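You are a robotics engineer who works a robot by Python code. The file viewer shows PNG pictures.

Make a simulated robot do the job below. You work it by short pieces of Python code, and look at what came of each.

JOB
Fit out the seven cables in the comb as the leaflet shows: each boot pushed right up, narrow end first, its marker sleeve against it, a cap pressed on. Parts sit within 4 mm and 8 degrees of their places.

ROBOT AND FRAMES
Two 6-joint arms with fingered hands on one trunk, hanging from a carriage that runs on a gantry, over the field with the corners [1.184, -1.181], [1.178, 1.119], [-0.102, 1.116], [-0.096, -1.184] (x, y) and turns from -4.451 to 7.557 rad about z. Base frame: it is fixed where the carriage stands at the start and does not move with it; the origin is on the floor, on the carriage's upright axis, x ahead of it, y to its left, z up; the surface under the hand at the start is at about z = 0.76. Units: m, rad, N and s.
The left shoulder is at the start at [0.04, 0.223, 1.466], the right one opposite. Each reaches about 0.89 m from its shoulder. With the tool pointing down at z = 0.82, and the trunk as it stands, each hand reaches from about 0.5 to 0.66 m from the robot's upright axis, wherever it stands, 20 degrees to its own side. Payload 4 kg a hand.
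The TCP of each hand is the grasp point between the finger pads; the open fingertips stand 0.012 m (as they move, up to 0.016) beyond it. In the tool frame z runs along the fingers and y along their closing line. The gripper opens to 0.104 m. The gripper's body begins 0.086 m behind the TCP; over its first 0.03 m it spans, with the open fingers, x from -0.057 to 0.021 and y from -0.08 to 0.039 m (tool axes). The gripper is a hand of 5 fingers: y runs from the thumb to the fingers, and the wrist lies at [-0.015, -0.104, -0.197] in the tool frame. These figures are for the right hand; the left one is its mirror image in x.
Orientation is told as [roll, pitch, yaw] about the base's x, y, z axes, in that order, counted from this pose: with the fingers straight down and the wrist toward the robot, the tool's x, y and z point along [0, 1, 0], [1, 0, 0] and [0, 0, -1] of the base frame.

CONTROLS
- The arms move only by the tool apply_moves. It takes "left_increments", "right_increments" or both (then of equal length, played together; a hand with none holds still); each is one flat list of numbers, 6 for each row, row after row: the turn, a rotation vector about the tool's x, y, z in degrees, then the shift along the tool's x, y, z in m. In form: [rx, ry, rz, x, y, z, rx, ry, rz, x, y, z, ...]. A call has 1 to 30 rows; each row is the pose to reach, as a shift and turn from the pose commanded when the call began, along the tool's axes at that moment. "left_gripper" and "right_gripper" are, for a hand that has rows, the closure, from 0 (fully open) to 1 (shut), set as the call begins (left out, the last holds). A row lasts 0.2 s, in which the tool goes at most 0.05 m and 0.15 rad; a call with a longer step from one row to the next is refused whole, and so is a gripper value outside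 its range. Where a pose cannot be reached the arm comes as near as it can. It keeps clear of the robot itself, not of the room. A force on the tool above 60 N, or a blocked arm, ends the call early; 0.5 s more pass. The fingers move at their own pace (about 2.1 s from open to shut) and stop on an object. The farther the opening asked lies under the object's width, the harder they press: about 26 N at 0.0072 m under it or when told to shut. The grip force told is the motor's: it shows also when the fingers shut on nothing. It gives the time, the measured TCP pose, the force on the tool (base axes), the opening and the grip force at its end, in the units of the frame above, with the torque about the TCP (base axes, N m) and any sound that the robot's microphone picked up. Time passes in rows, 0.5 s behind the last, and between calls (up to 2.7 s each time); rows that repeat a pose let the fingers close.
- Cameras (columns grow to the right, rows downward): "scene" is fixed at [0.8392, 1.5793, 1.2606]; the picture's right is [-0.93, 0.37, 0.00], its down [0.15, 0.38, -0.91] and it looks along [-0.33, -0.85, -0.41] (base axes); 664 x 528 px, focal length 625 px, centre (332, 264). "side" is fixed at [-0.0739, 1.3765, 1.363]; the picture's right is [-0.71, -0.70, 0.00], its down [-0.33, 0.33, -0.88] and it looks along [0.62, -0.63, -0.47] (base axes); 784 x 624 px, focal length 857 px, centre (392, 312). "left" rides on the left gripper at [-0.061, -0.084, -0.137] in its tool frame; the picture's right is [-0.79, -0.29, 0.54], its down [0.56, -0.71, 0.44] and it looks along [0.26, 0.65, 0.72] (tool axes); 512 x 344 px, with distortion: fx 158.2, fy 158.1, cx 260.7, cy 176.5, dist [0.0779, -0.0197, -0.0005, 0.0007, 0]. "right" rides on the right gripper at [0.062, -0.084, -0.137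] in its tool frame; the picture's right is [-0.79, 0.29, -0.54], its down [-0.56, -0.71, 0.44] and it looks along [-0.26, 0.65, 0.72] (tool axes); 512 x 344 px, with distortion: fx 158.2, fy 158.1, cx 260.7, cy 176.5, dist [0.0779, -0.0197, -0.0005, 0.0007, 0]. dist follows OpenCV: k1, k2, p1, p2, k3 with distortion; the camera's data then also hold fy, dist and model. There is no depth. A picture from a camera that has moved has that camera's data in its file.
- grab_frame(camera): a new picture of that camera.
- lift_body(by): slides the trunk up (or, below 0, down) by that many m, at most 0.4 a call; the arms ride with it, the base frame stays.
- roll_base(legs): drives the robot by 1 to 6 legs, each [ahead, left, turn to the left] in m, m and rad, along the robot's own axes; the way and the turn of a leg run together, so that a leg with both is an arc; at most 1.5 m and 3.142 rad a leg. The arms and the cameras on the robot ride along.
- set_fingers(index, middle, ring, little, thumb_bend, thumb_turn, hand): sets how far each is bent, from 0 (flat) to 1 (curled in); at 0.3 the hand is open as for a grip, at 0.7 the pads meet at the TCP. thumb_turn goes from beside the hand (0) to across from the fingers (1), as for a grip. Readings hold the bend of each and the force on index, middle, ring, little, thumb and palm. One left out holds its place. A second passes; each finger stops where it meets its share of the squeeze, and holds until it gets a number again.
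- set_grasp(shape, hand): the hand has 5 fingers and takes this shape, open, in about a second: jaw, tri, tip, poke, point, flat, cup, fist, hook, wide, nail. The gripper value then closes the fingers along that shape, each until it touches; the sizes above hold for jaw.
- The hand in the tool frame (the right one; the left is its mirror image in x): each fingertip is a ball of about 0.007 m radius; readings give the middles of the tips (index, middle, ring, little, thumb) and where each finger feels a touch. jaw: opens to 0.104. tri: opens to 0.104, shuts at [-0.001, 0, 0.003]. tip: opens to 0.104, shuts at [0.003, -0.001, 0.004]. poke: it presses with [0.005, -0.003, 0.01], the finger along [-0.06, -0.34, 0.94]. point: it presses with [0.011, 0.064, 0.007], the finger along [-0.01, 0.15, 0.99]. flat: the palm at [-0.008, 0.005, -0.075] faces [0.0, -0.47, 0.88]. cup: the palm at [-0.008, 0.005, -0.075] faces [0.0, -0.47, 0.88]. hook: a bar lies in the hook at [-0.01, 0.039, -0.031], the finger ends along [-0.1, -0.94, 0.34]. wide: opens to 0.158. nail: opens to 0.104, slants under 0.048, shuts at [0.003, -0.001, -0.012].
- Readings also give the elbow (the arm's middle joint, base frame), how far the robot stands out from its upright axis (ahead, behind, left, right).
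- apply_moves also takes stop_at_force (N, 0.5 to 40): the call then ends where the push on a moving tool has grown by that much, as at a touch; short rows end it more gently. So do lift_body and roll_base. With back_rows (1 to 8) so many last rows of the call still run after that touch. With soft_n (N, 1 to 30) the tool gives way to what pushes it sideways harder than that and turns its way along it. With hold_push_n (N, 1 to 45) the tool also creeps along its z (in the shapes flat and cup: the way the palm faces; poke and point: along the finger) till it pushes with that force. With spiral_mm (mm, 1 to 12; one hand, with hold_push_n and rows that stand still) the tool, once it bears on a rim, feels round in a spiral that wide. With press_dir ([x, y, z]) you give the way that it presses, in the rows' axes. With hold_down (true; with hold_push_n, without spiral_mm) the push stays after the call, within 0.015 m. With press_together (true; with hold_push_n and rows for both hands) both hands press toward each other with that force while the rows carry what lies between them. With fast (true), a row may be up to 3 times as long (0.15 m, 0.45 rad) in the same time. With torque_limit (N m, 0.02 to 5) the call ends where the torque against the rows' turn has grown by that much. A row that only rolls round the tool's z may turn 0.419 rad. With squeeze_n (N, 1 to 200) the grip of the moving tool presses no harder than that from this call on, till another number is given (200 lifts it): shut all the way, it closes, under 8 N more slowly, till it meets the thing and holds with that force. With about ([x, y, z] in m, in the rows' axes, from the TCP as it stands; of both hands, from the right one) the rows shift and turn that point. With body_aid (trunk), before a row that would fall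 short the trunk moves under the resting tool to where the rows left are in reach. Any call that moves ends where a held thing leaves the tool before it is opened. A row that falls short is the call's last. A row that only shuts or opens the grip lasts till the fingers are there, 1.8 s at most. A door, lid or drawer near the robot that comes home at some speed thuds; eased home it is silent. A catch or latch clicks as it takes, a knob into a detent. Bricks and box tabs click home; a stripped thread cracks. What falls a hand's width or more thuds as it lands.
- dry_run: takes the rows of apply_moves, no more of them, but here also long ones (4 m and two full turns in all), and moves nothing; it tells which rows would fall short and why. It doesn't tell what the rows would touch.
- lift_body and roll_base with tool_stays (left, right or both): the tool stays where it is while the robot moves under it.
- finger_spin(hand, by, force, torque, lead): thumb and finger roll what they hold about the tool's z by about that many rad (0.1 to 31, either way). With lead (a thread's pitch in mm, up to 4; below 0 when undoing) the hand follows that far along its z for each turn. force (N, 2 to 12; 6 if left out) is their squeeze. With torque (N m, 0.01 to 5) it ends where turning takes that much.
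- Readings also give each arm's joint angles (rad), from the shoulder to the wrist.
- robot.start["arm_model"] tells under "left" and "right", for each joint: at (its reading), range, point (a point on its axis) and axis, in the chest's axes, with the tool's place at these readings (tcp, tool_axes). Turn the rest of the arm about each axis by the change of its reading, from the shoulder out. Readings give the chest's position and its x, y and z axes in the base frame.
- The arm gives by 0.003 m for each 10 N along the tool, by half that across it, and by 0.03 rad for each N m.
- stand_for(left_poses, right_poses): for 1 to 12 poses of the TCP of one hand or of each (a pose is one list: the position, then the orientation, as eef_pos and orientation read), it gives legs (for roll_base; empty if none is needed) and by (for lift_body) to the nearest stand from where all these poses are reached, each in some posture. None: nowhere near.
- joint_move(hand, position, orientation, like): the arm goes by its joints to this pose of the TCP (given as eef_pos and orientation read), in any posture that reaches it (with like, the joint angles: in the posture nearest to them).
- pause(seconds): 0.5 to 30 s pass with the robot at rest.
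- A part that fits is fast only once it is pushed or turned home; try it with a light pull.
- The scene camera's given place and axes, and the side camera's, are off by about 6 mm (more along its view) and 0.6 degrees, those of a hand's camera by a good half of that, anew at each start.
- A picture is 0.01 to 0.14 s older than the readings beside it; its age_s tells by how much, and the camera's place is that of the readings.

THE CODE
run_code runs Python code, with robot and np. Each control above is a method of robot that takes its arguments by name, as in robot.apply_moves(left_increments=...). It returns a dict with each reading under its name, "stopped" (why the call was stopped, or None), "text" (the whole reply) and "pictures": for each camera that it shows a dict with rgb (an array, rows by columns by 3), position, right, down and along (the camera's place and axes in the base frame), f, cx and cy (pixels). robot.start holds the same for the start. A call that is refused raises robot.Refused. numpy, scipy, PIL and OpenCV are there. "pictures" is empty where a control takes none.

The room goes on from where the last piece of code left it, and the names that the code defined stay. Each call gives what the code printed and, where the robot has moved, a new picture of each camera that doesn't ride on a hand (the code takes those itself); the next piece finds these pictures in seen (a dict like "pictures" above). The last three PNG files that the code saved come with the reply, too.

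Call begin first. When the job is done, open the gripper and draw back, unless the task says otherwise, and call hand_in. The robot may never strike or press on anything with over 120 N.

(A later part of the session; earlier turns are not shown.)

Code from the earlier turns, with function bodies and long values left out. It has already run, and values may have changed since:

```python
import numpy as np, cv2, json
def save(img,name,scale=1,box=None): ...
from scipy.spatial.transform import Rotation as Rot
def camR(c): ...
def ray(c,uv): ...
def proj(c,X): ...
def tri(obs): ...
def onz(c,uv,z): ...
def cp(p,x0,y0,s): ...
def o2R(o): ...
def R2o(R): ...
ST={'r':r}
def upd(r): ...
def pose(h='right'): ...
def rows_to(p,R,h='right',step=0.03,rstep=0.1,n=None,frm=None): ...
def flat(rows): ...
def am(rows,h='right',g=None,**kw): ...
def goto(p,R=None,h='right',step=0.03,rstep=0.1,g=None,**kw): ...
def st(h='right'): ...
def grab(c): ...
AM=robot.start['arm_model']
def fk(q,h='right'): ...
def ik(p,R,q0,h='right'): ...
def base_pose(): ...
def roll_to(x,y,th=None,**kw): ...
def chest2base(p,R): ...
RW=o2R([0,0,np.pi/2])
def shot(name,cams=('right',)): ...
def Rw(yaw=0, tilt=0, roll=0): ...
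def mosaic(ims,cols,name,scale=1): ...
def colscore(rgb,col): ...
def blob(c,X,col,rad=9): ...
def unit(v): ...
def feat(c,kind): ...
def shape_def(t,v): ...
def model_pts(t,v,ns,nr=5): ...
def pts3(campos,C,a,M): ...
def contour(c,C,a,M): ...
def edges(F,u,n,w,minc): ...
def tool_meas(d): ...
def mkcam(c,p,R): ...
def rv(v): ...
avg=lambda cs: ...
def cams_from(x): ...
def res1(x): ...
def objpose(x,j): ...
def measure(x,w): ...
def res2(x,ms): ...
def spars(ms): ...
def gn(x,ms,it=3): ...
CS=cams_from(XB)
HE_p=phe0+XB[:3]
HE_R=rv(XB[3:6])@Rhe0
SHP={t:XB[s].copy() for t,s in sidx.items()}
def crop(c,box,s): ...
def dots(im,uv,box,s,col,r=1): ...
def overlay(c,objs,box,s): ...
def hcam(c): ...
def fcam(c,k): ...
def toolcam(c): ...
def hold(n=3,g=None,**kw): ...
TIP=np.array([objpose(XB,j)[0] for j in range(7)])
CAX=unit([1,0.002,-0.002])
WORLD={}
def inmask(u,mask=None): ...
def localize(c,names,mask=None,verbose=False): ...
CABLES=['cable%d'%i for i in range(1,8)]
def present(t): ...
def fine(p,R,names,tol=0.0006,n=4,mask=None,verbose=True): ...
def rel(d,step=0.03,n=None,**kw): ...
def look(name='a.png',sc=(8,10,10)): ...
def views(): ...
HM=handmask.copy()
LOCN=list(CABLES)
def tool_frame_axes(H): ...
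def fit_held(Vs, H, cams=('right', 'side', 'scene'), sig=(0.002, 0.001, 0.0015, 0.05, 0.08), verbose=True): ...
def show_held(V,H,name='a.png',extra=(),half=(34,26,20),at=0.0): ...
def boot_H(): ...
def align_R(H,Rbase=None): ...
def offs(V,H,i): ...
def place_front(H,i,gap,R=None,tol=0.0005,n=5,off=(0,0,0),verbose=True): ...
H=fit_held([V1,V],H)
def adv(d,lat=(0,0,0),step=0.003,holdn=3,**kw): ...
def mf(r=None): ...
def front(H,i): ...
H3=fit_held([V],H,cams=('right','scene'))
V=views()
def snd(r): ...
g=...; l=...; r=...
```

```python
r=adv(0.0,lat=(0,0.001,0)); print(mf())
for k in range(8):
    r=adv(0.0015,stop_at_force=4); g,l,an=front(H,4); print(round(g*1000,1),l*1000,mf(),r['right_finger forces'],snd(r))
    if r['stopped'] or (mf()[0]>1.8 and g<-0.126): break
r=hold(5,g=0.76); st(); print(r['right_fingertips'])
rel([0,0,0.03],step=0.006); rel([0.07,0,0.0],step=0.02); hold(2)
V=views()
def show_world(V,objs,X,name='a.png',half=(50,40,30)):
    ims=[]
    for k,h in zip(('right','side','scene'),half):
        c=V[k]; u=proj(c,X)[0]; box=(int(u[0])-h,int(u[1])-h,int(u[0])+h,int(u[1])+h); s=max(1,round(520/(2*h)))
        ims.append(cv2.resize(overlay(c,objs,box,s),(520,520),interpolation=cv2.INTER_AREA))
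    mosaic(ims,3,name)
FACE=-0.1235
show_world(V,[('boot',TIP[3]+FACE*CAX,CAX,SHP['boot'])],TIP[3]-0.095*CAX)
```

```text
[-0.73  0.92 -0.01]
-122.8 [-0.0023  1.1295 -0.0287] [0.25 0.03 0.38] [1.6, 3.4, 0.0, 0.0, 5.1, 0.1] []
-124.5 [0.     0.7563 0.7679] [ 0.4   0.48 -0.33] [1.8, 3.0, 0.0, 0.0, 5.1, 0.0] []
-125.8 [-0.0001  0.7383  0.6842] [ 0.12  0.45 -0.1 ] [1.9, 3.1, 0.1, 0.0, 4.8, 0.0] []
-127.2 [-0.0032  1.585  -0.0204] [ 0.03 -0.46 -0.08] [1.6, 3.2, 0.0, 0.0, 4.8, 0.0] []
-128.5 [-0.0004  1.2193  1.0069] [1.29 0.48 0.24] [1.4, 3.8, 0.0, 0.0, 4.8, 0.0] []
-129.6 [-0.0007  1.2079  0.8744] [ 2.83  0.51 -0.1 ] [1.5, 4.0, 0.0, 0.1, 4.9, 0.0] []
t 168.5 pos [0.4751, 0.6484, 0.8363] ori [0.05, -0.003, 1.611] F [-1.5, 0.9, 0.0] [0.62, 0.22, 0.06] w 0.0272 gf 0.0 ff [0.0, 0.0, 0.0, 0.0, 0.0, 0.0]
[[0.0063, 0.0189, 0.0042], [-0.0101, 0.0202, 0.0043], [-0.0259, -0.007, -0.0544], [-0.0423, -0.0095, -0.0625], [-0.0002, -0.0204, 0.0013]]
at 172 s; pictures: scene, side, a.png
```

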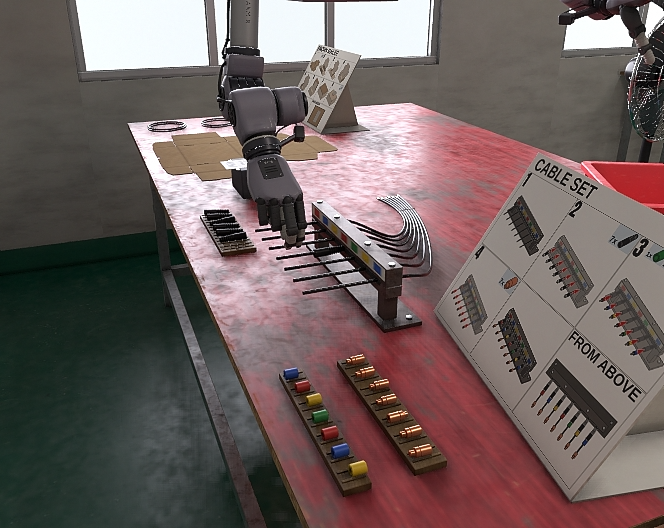

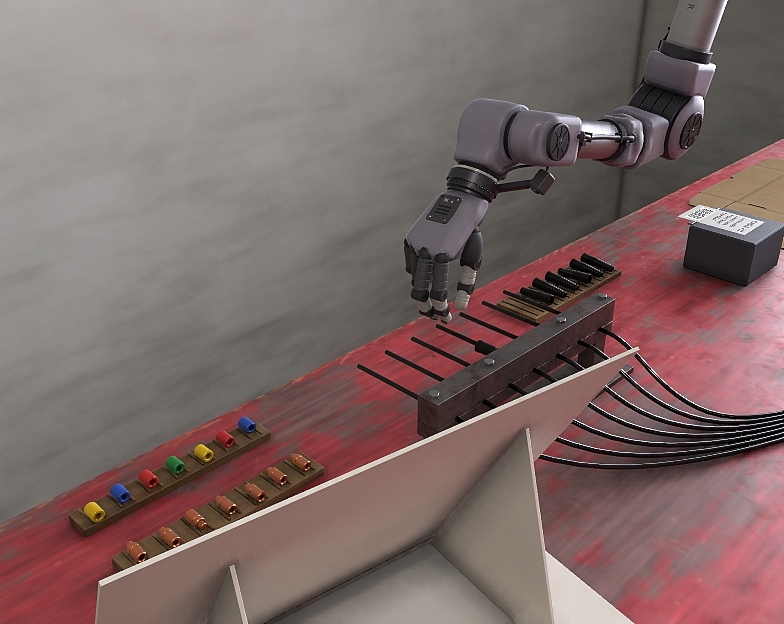

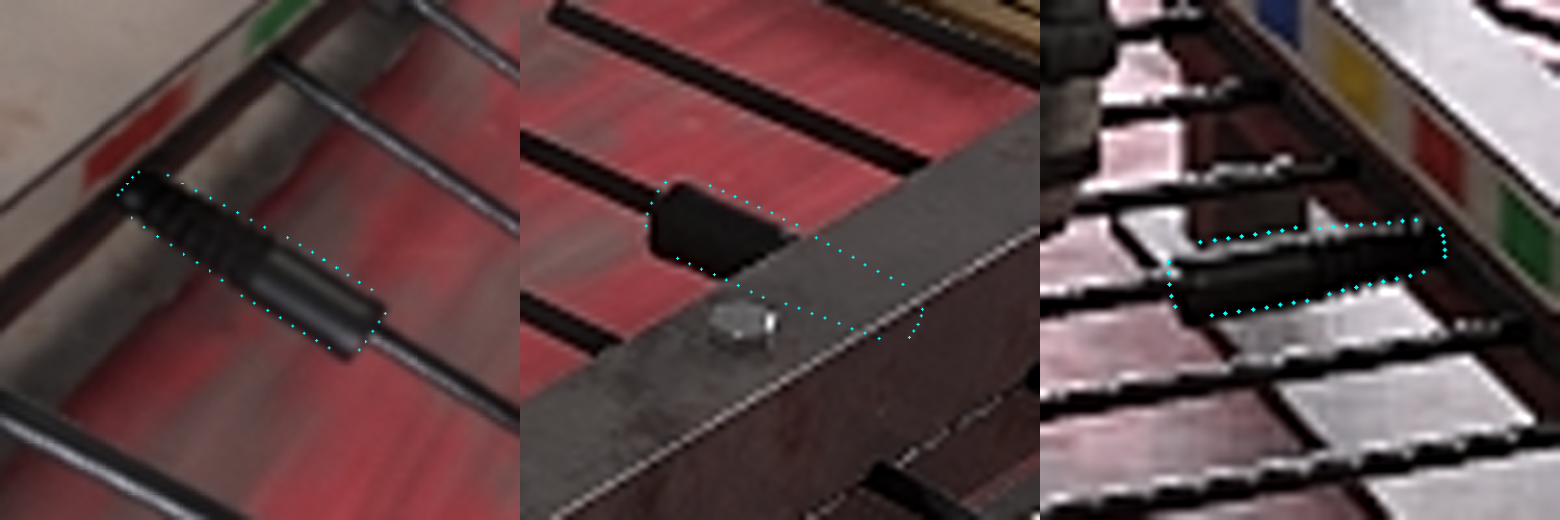

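```python
def chest_T(X,Y,th,z=1.366): return np.array([X,Y,z]),Rot.from_euler('z',th).as_matrix()
def path_ik(poses,stand,q0):
    c,A=chest_T(*stand); q=np.array(q0); out=[]
    for p,R in poses:
        q,e=ik(A.T@(np.array(p)-c),A.T@R,q); out.append((q.copy(),e))
    return out
rg=np.array(AM['right']['range']); idx=[0,1,3,4,5,6]
qn=[0,0.2,0,1.7,0.1,-1.0,0]
for stand in [(0.25,0.03,np.pi/2),(0.25,-0.05,np.pi/2),(0.2,0.1,np.pi/2),(0.4,-0.05,np.pi/2+0.3),(0.55,-0.1,np.pi/2+0.6)]:
    poses=[([0.6,0.43,0.86],Rw(y)) for y in range(0,181,15)]+[([0.6,0.43,0.78],Rw(180))]
    o=path_ik(poses,stand,qn)
    marg=min(np.min(np.minimum(q[idx]-rg[idx,0],rg[idx,1]-q[idx])) for q,e in o)
    print(stand,'maxerr',round(max(e for q,e in o),4),'margin',round(marg,2),o[0][0],o[6][0],o[-1][0])
```

```text
(0.25, 0.03, 1.5707963267948966) maxerr 0.071 margin 0.0 [-0.2795  0.3302  0.      1.986   0.2275 -1.0458  0.1518] [ 0.0952  0.5374  0.      1.6327  1.1904 -1.6699 -1.4557] [ 0.4236  0.0792  0.      0.9552  0.0809 -2.0071 -3.002 ]
(0.25, -0.05, 1.5707963267948966) maxerr 0.0402 margin 0.0 [-0.0208  0.256   0.      1.7653  0.2261 -1.0934  0.0552] [ 0.3941  0.4032  0.      1.2765  1.0249 -1.7369 -1.589 ] [ 0.9218  0.0297  0.      0.0361 -0.0589 -1.549  -3.002 ]
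(0.2, 0.1, 1.5707963267948966) maxerr 0.0708 margin 0.0 [-0.5831  0.6445  0.      2.0654  0.2868 -0.7927  0.412 ] [-0.161   0.8119  0.      1.7486  1.443  -1.4633 -1.4904] [ 0.1223  0.2365  0.      1.3475  0.2654 -2.0071 -3.002 ]
(0.4, -0.05, 1.8707963267948966) maxerr 0.0591 margin 0.0 [-0.2513  0.1294  0.      1.9706 -0.1061 -1.1114  0.3891] [-0.0243  0.5495  0.      1.7717  1.1466 -1.4525 -1.1564] [ 0.4485  0.1178  0.      0.9271  0.2574 -2.0071 -2.8931]
(0.55, -0.1, 2.1707963267948966) maxerr 0.0527 margin 0.0 [-0.1845  0.0468  0.      1.8901 -0.3382 -1.181   0.6661] [-0.0953  0.5654  0.      1.8282  1.0537 -1.2615 -0.8803] [ 0.4595  0.1921  0.      0.9345  0.4842 -1.9741 -2.6185]
at 172 s; pictures: none, as the robot has not moved
```

```python
res=[]
for th in [np.pi*0.75,np.pi*0.875,np.pi,0,-np.pi/8]:
  for xr in [0.3,0.4,0.5,0.6]:
    for yr in [-0.1,-0.25,-0.4]:
        A=Rot.from_euler('z',th).as_matrix(); B=np.array([0.6,0.43,0])-A@np.array([xr,yr,0])
        if B[0]>1.17 or B[0]<-0.09: continue
        sg=1 if th>1 else -1; mid=np.degrees(th)-90
        ok=True; ms_=[]
        for end in (0,180*sg):
            poses=[([0.6,0.43,0.83],Rw(y)) for y in np.linspace(mid,end,6)]+[([0.6,0.43,0.78],Rw(end))]
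            o=path_ik(poses,(B[0],B[1],th),qn)
            ms_.append((round(max(e for q,e in o),3),round(min(np.min(np.minimum(q[idx]-rg[idx,0],rg[idx,1]-q[idx])) for q,e in o),2),o[-1][0][idx].round(1)))
        if max(m[0] for m in ms_)<0.002: res.append((min(m[1] for m in ms_),round(th,2),xr,yr,B[:2].round(2),ms_[0][2],ms_[1][2]))
for x_ in sorted(res,key=lambda a:-a[0])[:8]: print(x_)
c=CS['b3']; print('wall foot',[onz(c,np.array(uv)/2.5,0) for uv in [(785,330),(735,800),(795,200)]])
```

```text
(np.float64(0.45), 3.14, 0.3, -0.4, array([0.9 , 0.03]), array([-0.3,  0.1,  1.6, -0.6, -1.4,  1.7]), array([-0.2,  0.7,  1.6,  1.3, -1.4, -1.7]))
(np.float64(0.45), 0, 0.3, -0.4, array([0.3 , 0.83]), array([-0.2,  0.7,  1.6,  1.3, -1.4, -1.7]), array([-0.3,  0.1,  1.6, -0.6, -1.4,  1.7]))
(np.float64(0.37), 3.14, 0.4, -0.4, array([1.  , 0.03]), array([ 0. ,  0.1,  1.4, -0.6, -1.4,  1.7]), array([ 0.2,  0.5,  1.2,  1.1, -1.6, -1.8]))
(np.float64(0.37), 0, 0.4, -0.4, array([0.2 , 0.83]), array([ 0.2,  0.5,  1.2,  1.1, -1.6, -1.8]), array([ 0. ,  0.1,  1.4, -0.6, -1.4,  1.7]))
(np.float64(0.26), 2.75, 0.3, -0.4, array([ 0.72, -0.05]), array([-0.4,  0.1,  1.7, -0.5, -1.2,  1.4]), array([-0. ,  0.6,  1.5,  1.2, -1.7, -2. ]))
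(np.float64(0.26), -0.39, 0.3, -0.4, array([0.48, 0.91]), array([-0. ,  0.6,  1.5,  1.2, -1.7, -2. ]), array([-0.4,  0.1,  1.7, -0.5, -1.2,  1.4]))
(np.float64(0.15), 2.75, 0.5, -0.25, array([0.97, 0.01]), array([ 0.2, -0.2,  1.1, -0.9, -1.2,  1.5]), array([ 0.7,  0.1,  0.6,  0.7, -1.6, -2.1]))
(np.float64(0.15), 3.14, 0.5, -0.25, array([1.1 , 0.18]), array([ 0.4, -0.2,  0.9, -0.9, -1.4,  1.9]), array([ 0.5,  0.2,  1. ,  0.8, -1.5, -1.7]))
wall foot [array([1.4362, 2.4927, 0.    ]), array([1.4878, 0.4122, 0.    ]), array([1.306 , 4.4508, 0.    ])]
at 172 s; pictures: none, as the robot has not moved
```

```python
WORLD['cable4']['smin']=-0.06
goto([0.58,0.62,1.0],RW)
roll_to(0.92,0.03,np.pi); st(); print(ST['r']['stands out'],ST['r']['right_joint angles'])
b=WORLD['boot6']; G=b['C']+0.0385*b['a']; print(G)
print(robot.dry_run(right_increments=flat(rows_to([G[0],G[1],0.90],RW,n=4)))['text'][:300])
```

```text
t 180.7 pos [0.4562, 0.3612, 0.9987] ori [0.007, 0.0, 3.139] F [0.0, 0.9, 0.3]  w 0.0272 gf 0.0 ff [0.0, 0.0, 0.0, 0.0, 0.0, 0.0]
[0.65, 0.094, 0.554, 0.39] [0.065, 0.293, 0.0, 2.135, 0.25, -1.534, 0.154]
[0.5799 0.3986 0.7782]
every row is in reach
right fingertips at the last pose, as now bent (base frame): [[0.572, 0.417, 0.896], [0.589, 0.418, 0.896], [0.605, 0.391, 0.955], [0.621, 0.389, 0.962], [0.579, 0.378, 0.898]]
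at 181 s; pictures: scene, side
```

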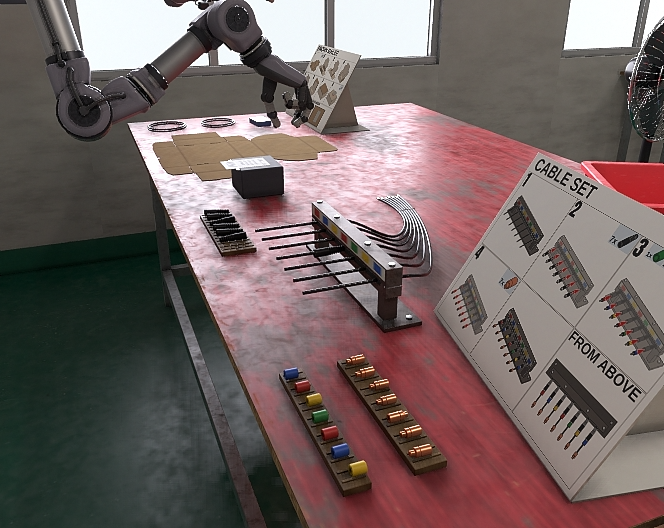

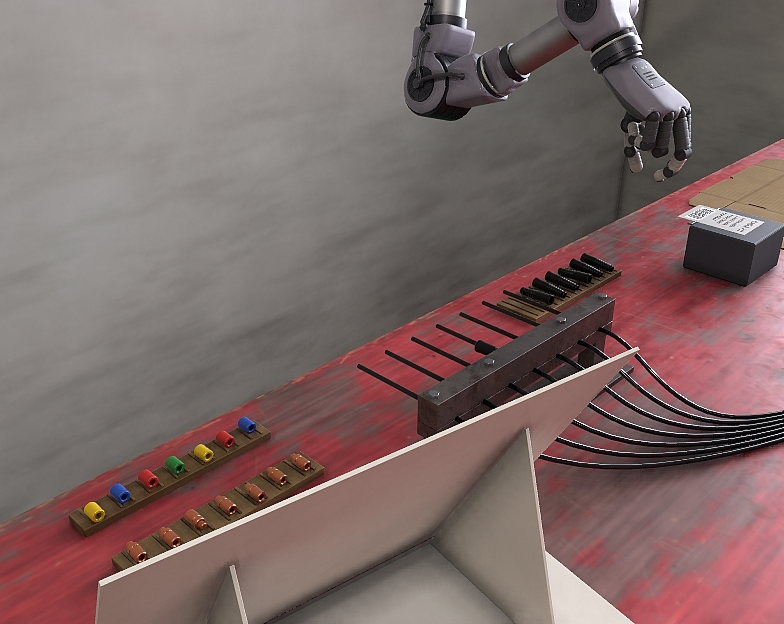

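```python
def pick(G,R,names,zg=0.7815,g_open=0.785,sq=7,dy=0.001,zh=0.80,lift=0.016):
    side=R@np.array([0,1,0.]); T=np.array([G[0],G[1],0])+dy*side*[1,1,0]
    goto([T[0],T[1],max(pose()[0][2],0.84)],R,g=g_open)
    goto([T[0],T[1],zh],R,step=0.02); hold(3)
    cur=fine([T[0],T[1],zh],R,names,tol=0.0007,n=3,verbose=False)
    d=np.array([T[0],T[1],zg])-cur[0]; print('  hover err',(d[:2]*1000).round(1))
    r=rel([0.5*d[0],0.5*d[1],d[2]],step=0.003,stop_at_force=2.5); r=hold(3)
    cur=localize(grab('right'),names); print('  down',cur[0],mf(),r['right_finger forces'])
    if cur[0][2]>zg+0.002 or max(r['right_finger forces'])>2.5: print('  NOT DOWN'); return False
    hold(1,g=1.0,squeeze_n=sq); r=hold(4)
    r=rel([0,0,lift],step=0.004)
    print('  grip w',r['right_gripper_width'],r['right_finger forces'],r.get('right_touch'))
    return r['right_gripper_width']>0.006 and r['right_finger forces'][4]>1
G=b['C']+0.041*b['a']
goto([G[0],G[1],0.90],RW)
ok=pick(G,RW,present('boot')+CABLES); print(ok); look()
```

```text
hover err [0.  0.5]
  STOPPED: stopped in row 7 (right hand): the force on the tool changed by as much as was asked; the commanded pose now lies on the row's line, as far along as the tool got
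  down [0.5772 0.3994 0.7826] [-0.35 -0.07  0.35] [0.1, 0.0, 0.0, 0.1, 0.0, 0.0]
  grip w 0.0104 [3.8, 3.3, 0.0, 0.1, 7.0, 0.1] [[0.0067, 0.0067, 0.0032], [-0.0099, 0.0064, 0.005], None, None, [0.0003, -0.0093, 0.0034]]
True
at 197 s; pictures: scene, side, a.png
```

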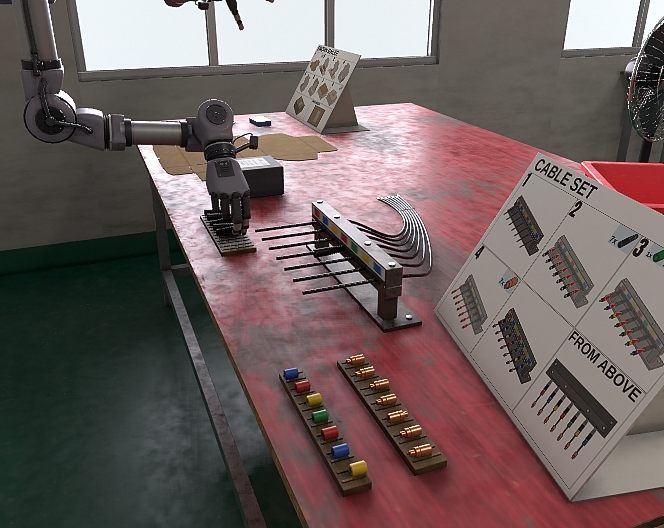

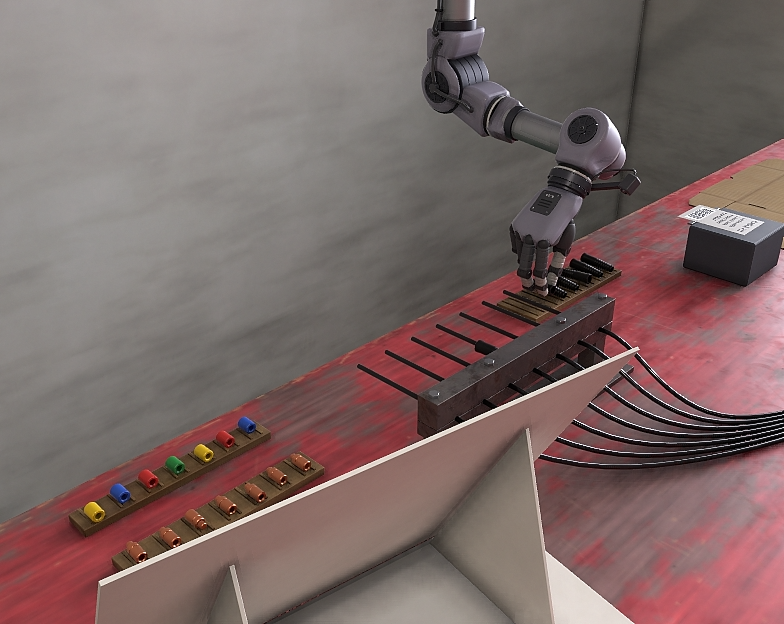

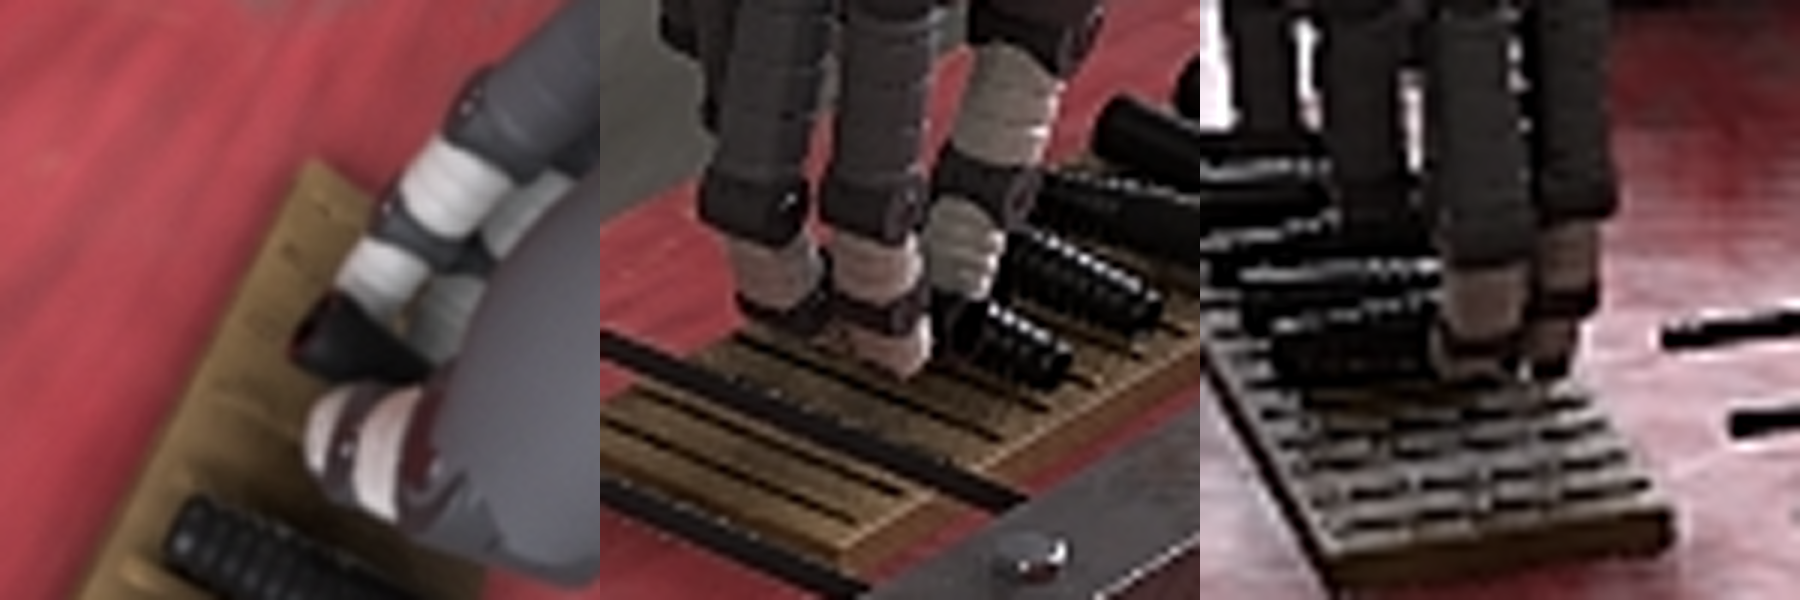

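```python
WORLD['boot6']['gone']=True
def flip_to(x,y,names,zg=0.7825,g_open=0.785):
    p,_=pose()
    goto([p[0],p[1],0.89],RW,step=0.02)
    for yw in (90,180):
        r=goto([x,y,0.89],Rw(yw),rstep=0.09)
    st()
    R=Rw(180)
    goto([x,y,0.80],R,step=0.015); hold(2)
    cur=fine([x,y,0.80],R,names,tol=0.0008,n=3)
    return cur
cur=flip_to(0.603,0.431,present('boot')); look()
```

```text
t 206.3 pos [0.6021, 0.4316, 0.8908] ori [0.0, 0.0, -1.568] F [0.6, -0.7, -1.0]  w 0.0105 gf 7.2 ff [3.8, 3.1, 0.1, 0.0, 7.0, 0.0]
  localize: too few edges
  err [-1.7703  0.6038  1.1974] [-0.7792  1.4325  0.5765]
  localize: too few edges
  err [ 1.6354 -0.0167 -1.7149] [-0.9946  0.7346  0.7674]
  localize: too few edges
  err [-1.131  -0.0343  1.0758] [-1.3309  1.5985  0.5917]
  localize: too few edges
  err [ 1.0973  0.3373 -0.0278] [-1.3708  1.4281 -0.1993]
at 210 s; pictures: scene, side, a.png
```

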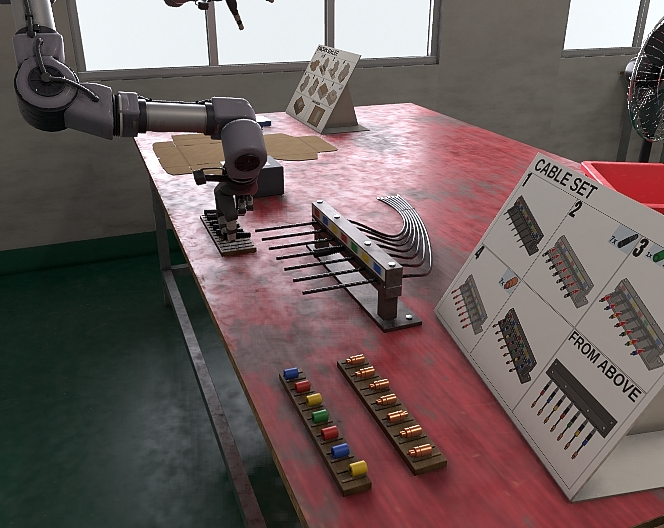

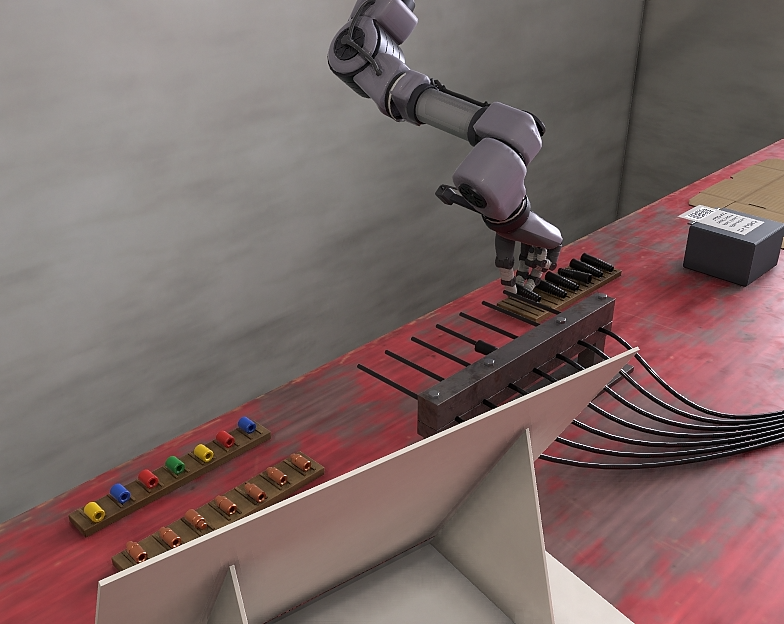

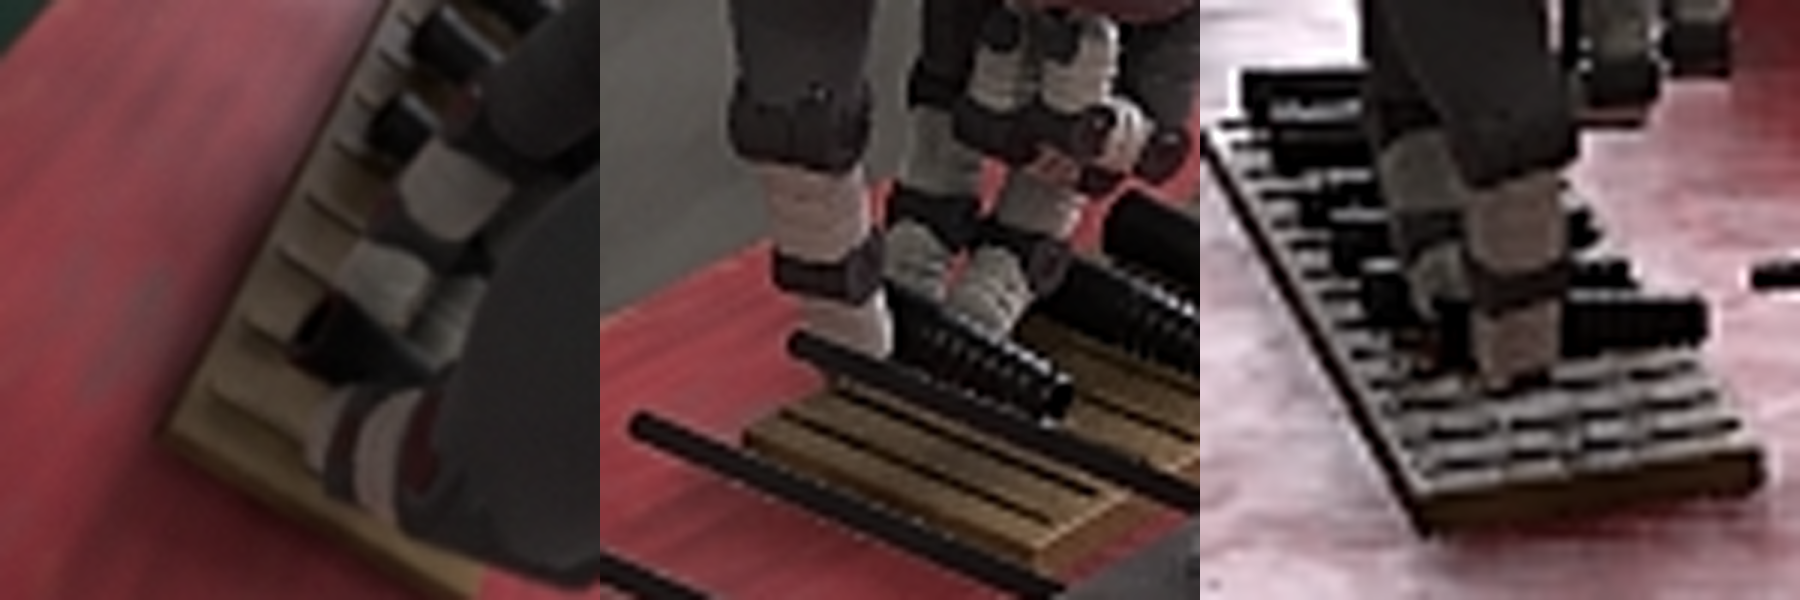

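```python
def lay_and_return(cur,zg=0.7825,g_open=0.80):
    r=rel([0,0,zg-cur[0][2]],step=0.003,stop_at_force=2.5); r=hold(3); print(pose()[0],mf())
    r=hold(6,g=g_open); rel([0,0,0.02],step=0.004); p,_=pose()
    goto([p[0],p[1],0.89],Rw(180),step=0.02)
    for yw in (90,0): goto([p[0],p[1],0.89],Rw(yw),rstep=0.11)
def fit_world(Vs,ob,cams=('right',),sig=(0.003,0.002,0.0003,0.04,0.01),ws=(3.5,2,1.2),sr=None):
    C0,a0=ob['C'].copy(),ob['a'].copy(); z=np.zeros(5); sg=np.array(sig)
    ps=lambda z:(C0+z[:3],unit(a0+np.array([0,z[3],z[4]])))
    for w in ws:
        data=[]
        for V in Vs:
            for k in cams:
                c=V[k]; C,a=ps(z); M=model_pts(ob['t'],ob['v'],6,3)
                if sr is not None: M=M[(M[:,0]>=sr[0])&(M[:,0]<=sr[1])]
                u,n,ok=contour(c,C,a,M)
                if k=='right': ok&=~inmask(u)
                M,u,n=M[ok],u[ok],n[ok]
                if len(M)==0: continue
                m,ok,g=edges(feat(c,ob['f']),u,n,w,ob['minc']); data.append((c,M[ok],m[ok],n[ok]))
        def f(z):
            C,a=ps(z); return np.concatenate([((proj(c,pts3(c['position'],C,a,M)[0])-m)*n).sum(1)/0.5 for c,M,m,n in data if len(M)])
        for it in range(4):
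            r_=f(z); J=np.array([(f(z+1e-6*e)-r_)/1e-6 for e in np.eye(5)]).T; wt=1/(1+r_**2)
            z=z-np.linalg.solve(J.T@(J*wt[:,None])+np.diag(1/sg**2),J.T@(wt*r_)+z/sg**2)
    o=dict(ob); o['C'],o['a']=ps(z); print('  fit',o['C'],o['a'],'n',len(r_),'med',round(np.median(np.abs(r_)),2)); return o
def views_n(names):
    c=grab('right'); p,R=localize(c,names)
    return dict(p=p,R=R,right=mkcam(c,p+R@HE_p,R@HE_R),side=fcam(grab('side'),'side'),scene=fcam(grab('scene'),'scene'))
lay_and_return(cur)
goto([0.65,0.432,0.83],RW); hold(3)
V=views_n(present('boot')+CABLES)
ob=dict(WORLD['boot7']); ob.pop('gone'); ob=fit_world([V],ob); WORLD['boot7']=ob
show_world(V,[('boot',ob['C'],ob['a'],ob['v'])],ob['C']+0.027*ob['a'])
```

```text
[0.6009 0.4292 0.7831] [ 0.18 -0.49  0.93]
  fit [0.5612 0.4301 0.7755] [0.9977 0.0243 0.0625] n 27 med 0.54
at 226 s; pictures: scene, side, a.png
```

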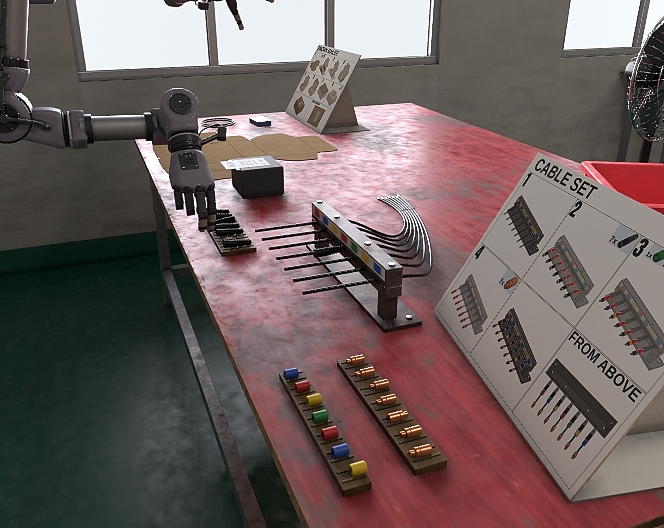

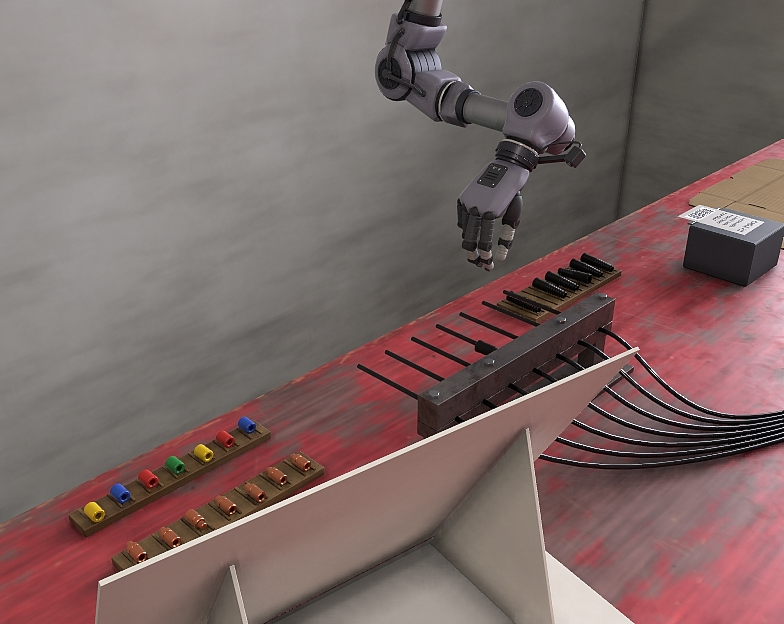

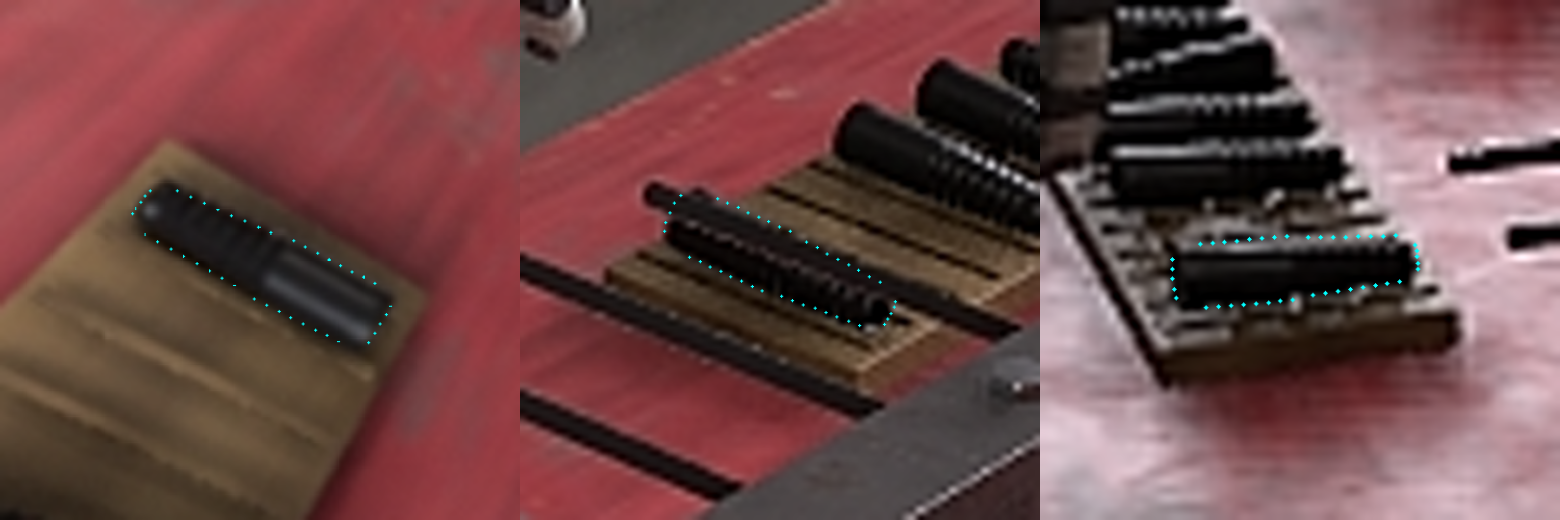

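```python
def stand(y,x=0.93,dy=0.36,slack=0.05):
    c,h=base_pose()
    if abs(c[1]-(y-dy))>slack or abs(c[0]-x)>0.03: roll_to(x,y-dy)
def approach(H,i,gap0=0.018,R=None):
    R=RW if R is None else R
    p,_=pose(); goto([p[0],p[1],0.88],R,step=0.015)
    stand(TIP[i-1][1])
    T=TIP[i-1]+gap0*CAX-R@H['C']
    goto([T[0],T[1],0.88],R,step=0.025); goto(T,R,step=0.012); hold(3)
    V1=views(); H1=fit_held([V1],H)
    place_front(H1,i,0.005,R=align_R(H1,R),verbose=False,n=3); V2=views(); H2=fit_held([V1,V2],H)
    g,l,an=offs(V2,H2,i); print('  gap',round(g*1000,1),l*1000,an)
    if np.abs(l).max()>0.00045 or np.abs(an).max()>1.5:
        place_front(H2,i,0.004,R=align_R(H2,R),verbose=False,n=5,tol=0.00045); V2=views(); H2=fit_held([V1,V2],H)
        g,l,an=offs(V2,H2,i); print('  gap',round(g*1000,1),l*1000,an)
    return H2,V2
def enter(H,i,depth=0.009,fmax=1.2):
    g,l,an=front(H,i)
    while g>-depth:
        r=adv(0.003,lat=-0.5*l if np.abs(l).max()>0.0005 else (0,0,0),stop_at_force=4); g,l,an=front(H,i)
        print('  in',round(g*1000,1),(l*1000).round(1)[1:],mf())
        if r['stopped'] or mf()[0]>fmax: return False
    return True
def slide(H,i,end,fmax=2.0):
    g,l,an=front(H,i)
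    while g-end>0.0045:
        d=min(0.025,g-end-0.003)
        r=adv(d,lat=-0.7*l,step=0.004,stop_at_force=4); g,l,an=front(H,i)
        print('  slide',round(g*1000,1),(l*1000).round(1)[1:],mf())
        if r['stopped'] or mf()[0]>fmax: return False
    for k in range(7):
        r=adv(0.0013,stop_at_force=4.5); g,l,an=front(H,i); f=mf()
        print('  end',round(g*1000,1),(l*1000).round(1)[1:],f,snd(r))
        if r['stopped'] or (f[0]>1.5 and g<end+0.0015): return True
    return False
def release(g=0.76,back=0.07):
    hold(5,g=g); rel([0,0,0.03],step=0.006); rel([back,0,0.0],step=0.025); hold(2)
def do_boot(name,i):
    b=WORLD[name]; G=b['C']+0.0385*b['a']
    p,_=pose(); goto([p[0],p[1],max(p[2],0.88)],RW); stand(G[1]); goto([G[0],G[1],0.88],RW)
    if not pick(G,RW,present('boot')+CABLES): return False
    b['gone']=True
    H,V=approach(boot_H(),i); ST['H']=H; show_held(V,H,'a.png',extra=['cable%d'%i],half=(24,18,14))
    if not enter(H,i): return False
    if not slide(H,i,FACE): return False
    release(); WORLD['cable%d'%i]['smin']=-0.06
    V=views(); show_world(V,[('boot',TIP[i-1]+FACE*CAX,CAX,SHP['boot'])],TIP[i-1]-0.095*CAX,'b.png')
    return True
print(do_boot('boot7',7))
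```

```text
hover err [-0.9 -0.3]
  down [0.5997 0.4318 0.782 ] [0.23 0.36 0.42] [0.0, 0.0, 0.0, 0.0, 0.9, 0.1]
  grip w 0.0133 [3.2, 2.7, 0.0, 0.1, 5.9, 0.1] [[0.007, 0.0072, 0.0028], [-0.01, 0.007, 0.002], None, None, [0.0004, -0.0082, 0.0035]]
  held C [38.0012  0.1199  5.8479] a [-0.9985 -0.0197 -0.0501] grip [ 0.5556 -0.6185  3.968 ] n [('right', 19), ('side', 14), ('scene', 13)] med 0.48 sd [ 0.2613  0.5628  0.779  20.9104 27.9809]
  held C [37.7924  0.0869  5.9878] a [-0.998  -0.0242 -0.0588] grip [ 0.3684 -0.821   3.7812] n [('right', 19), ('side', 14), ('scene', 13), ('right', 19), ('side', 15), ('scene', 13)] med 0.5 sd [ 0.2105  0.4354  0.5827 16.358  21.3698]
  gap 5.0 [ 0.0007 -0.0781  0.2612] [-0.0013 -0.0334  0.5278]
  in 1.3 [0.2 0.2] [-0.24  0.02 -0.12]
  in -2.0 [ 0.5 -0.2] [ 0.   -0.04  0.01]
  localize: too few edges
  in -4.7 [1.9 0.7] [0.28 0.28 0.06]
  in -7.6 [-1.2  0.3] [ 0.06  0.32 -0.32]
  in -10.3 [-0.1  0.1] [ 0.27 -0.11 -0.25]
  slide -35.2 [-0.1  0.1] [ 0.29 -0.32 -0.19]
  slide -60.7 [0.2 0. ] [-0.09 -0.08  0.1 ]
  slide -85.8 [ 0.  -0.2] [-0.13  0.01  0.31]
  slide -109.6 [-0.5  0.7] [ 0.2   0.54 -0.18]
  slide -121.5 [0.  0.2] [ 0.12 -0.19 -0.17]
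  end -122.4 [ 0.5 -0.6] [-0.16  0.06  0.26] []
  end -124.4 [ 0.1 -0.8] [ 1.05  0.49 -0.27] []
  end -124.5 [-0.  -1.1] [2.29 0.56 0.52] []
True
at 270 s; pictures: scene, side, a.png, b.png
```

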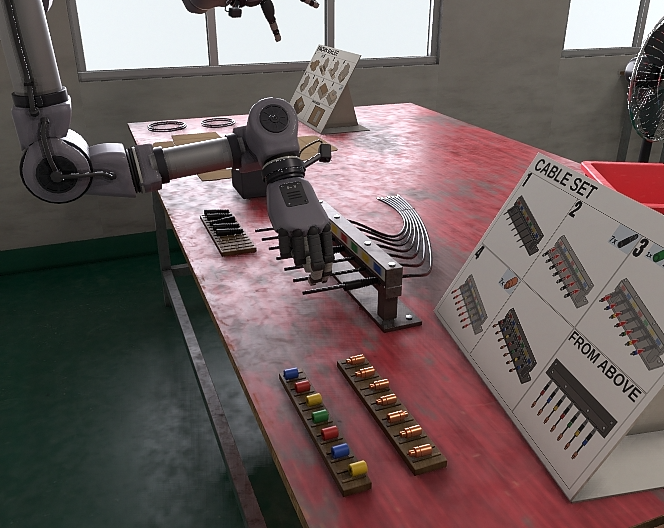

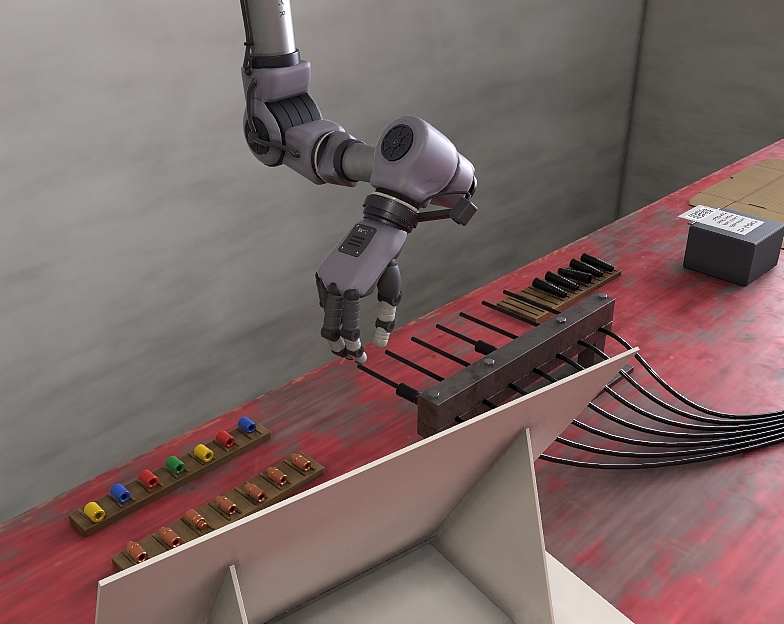

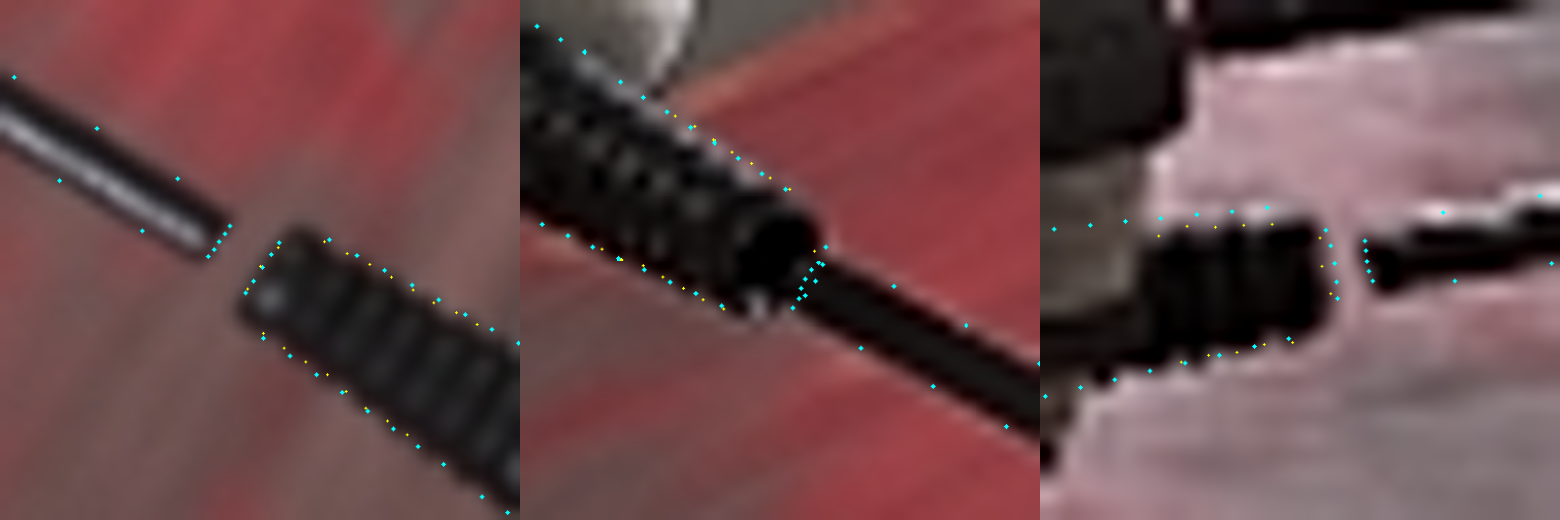

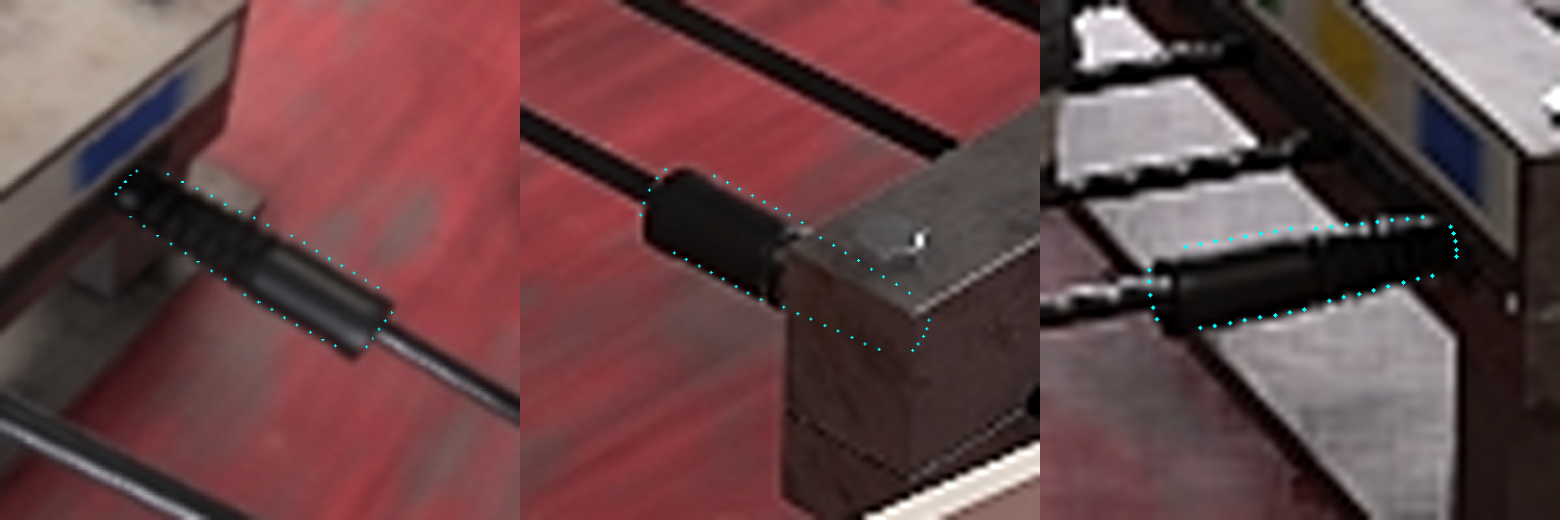

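```python
def front(H,i):
    p,R=localize(grab('right'),LOCN,HM); return offs(dict(p=p,R=R),H,i)
print(do_boot('boot5',6))
```

```text
hover err [-0.2 -0.3]
  down [0.6009 0.3672 0.7824] [0.08 0.05 0.31] [0.0, 0.0, 0.0, 0.0, 0.3, 0.0]
  grip w 0.0104 [3.7, 3.1, 0.0, 0.1, 6.9, 0.0] [[0.0057, 0.0061, 0.005], [-0.0097, 0.0055, 0.0042], None, None, [0.0002, -0.0092, 0.0042]]
  held C [38.507  -1.2206  6.9721] a [-0.9983  0.0055 -0.0585] grip [ 1.0718 -1.0153  4.7786] n [('right', 19), ('side', 14), ('scene', 13)] med 0.54 sd [ 0.285   0.5706  0.7987 21.0139 28.6509]
  held C [38.5393 -1.419   7.0913] a [-0.9983  0.0035 -0.0577] grip [ 1.1019 -1.2874  4.9294] n [('right', 19), ('side', 14), ('scene', 13), ('right', 19), ('side', 15), ('scene', 13)] med 0.47 sd [ 0.2069  0.4416  0.5884 16.3879 21.4159]
  gap 4.1 [-0.0012  0.2918 -0.2919] [-0.0001 -0.0169 -0.062 ]
  in 1.3 [-0.  -0.4] [-0.35 -0.26 -0.03]
  in -2.2 [ 0.2 -0.6] [0.05 0.03 0.04]
  in -4.4 [0.  0.4] [-0.2  -0.05 -0.2 ]
  in -7.9 [0.2 0.3] [-0.14  0.33  0.23]
  in -9.9 [0.1 0.3] [-0.09 -0.01 -0.32]
  slide -35.6 [0.6 0.5] [-0.09 -0.05 -0.2 ]
  slide -60.5 [-0.1  0.1] [ 0.09 -0.04  0.  ]
  slide -84.9 [-0.3  0.5] [-0.34 -0.19 -0.04]
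  slide -111.4 [0.1 0.6] [0.06 0.19 0.1 ]
  slide -120.8 [ 0.  -0.3] [ 0.04  0.23 -0.19]
  end -121.4 [-0.4 -0.2] [ 0.14 -0.11  0.08] []
  end -122.1 [-0.1 -0.3] [0.25 0.31 0.17] []
  end -123.7 [-0.4 -0.3] [0.24 0.12 0.3 ] []
  end -124.3 [-0.2 -0.6] [1.78 0.55 0.28] []
True
at 315 s; pictures: scene, side, a.png, b.png
```

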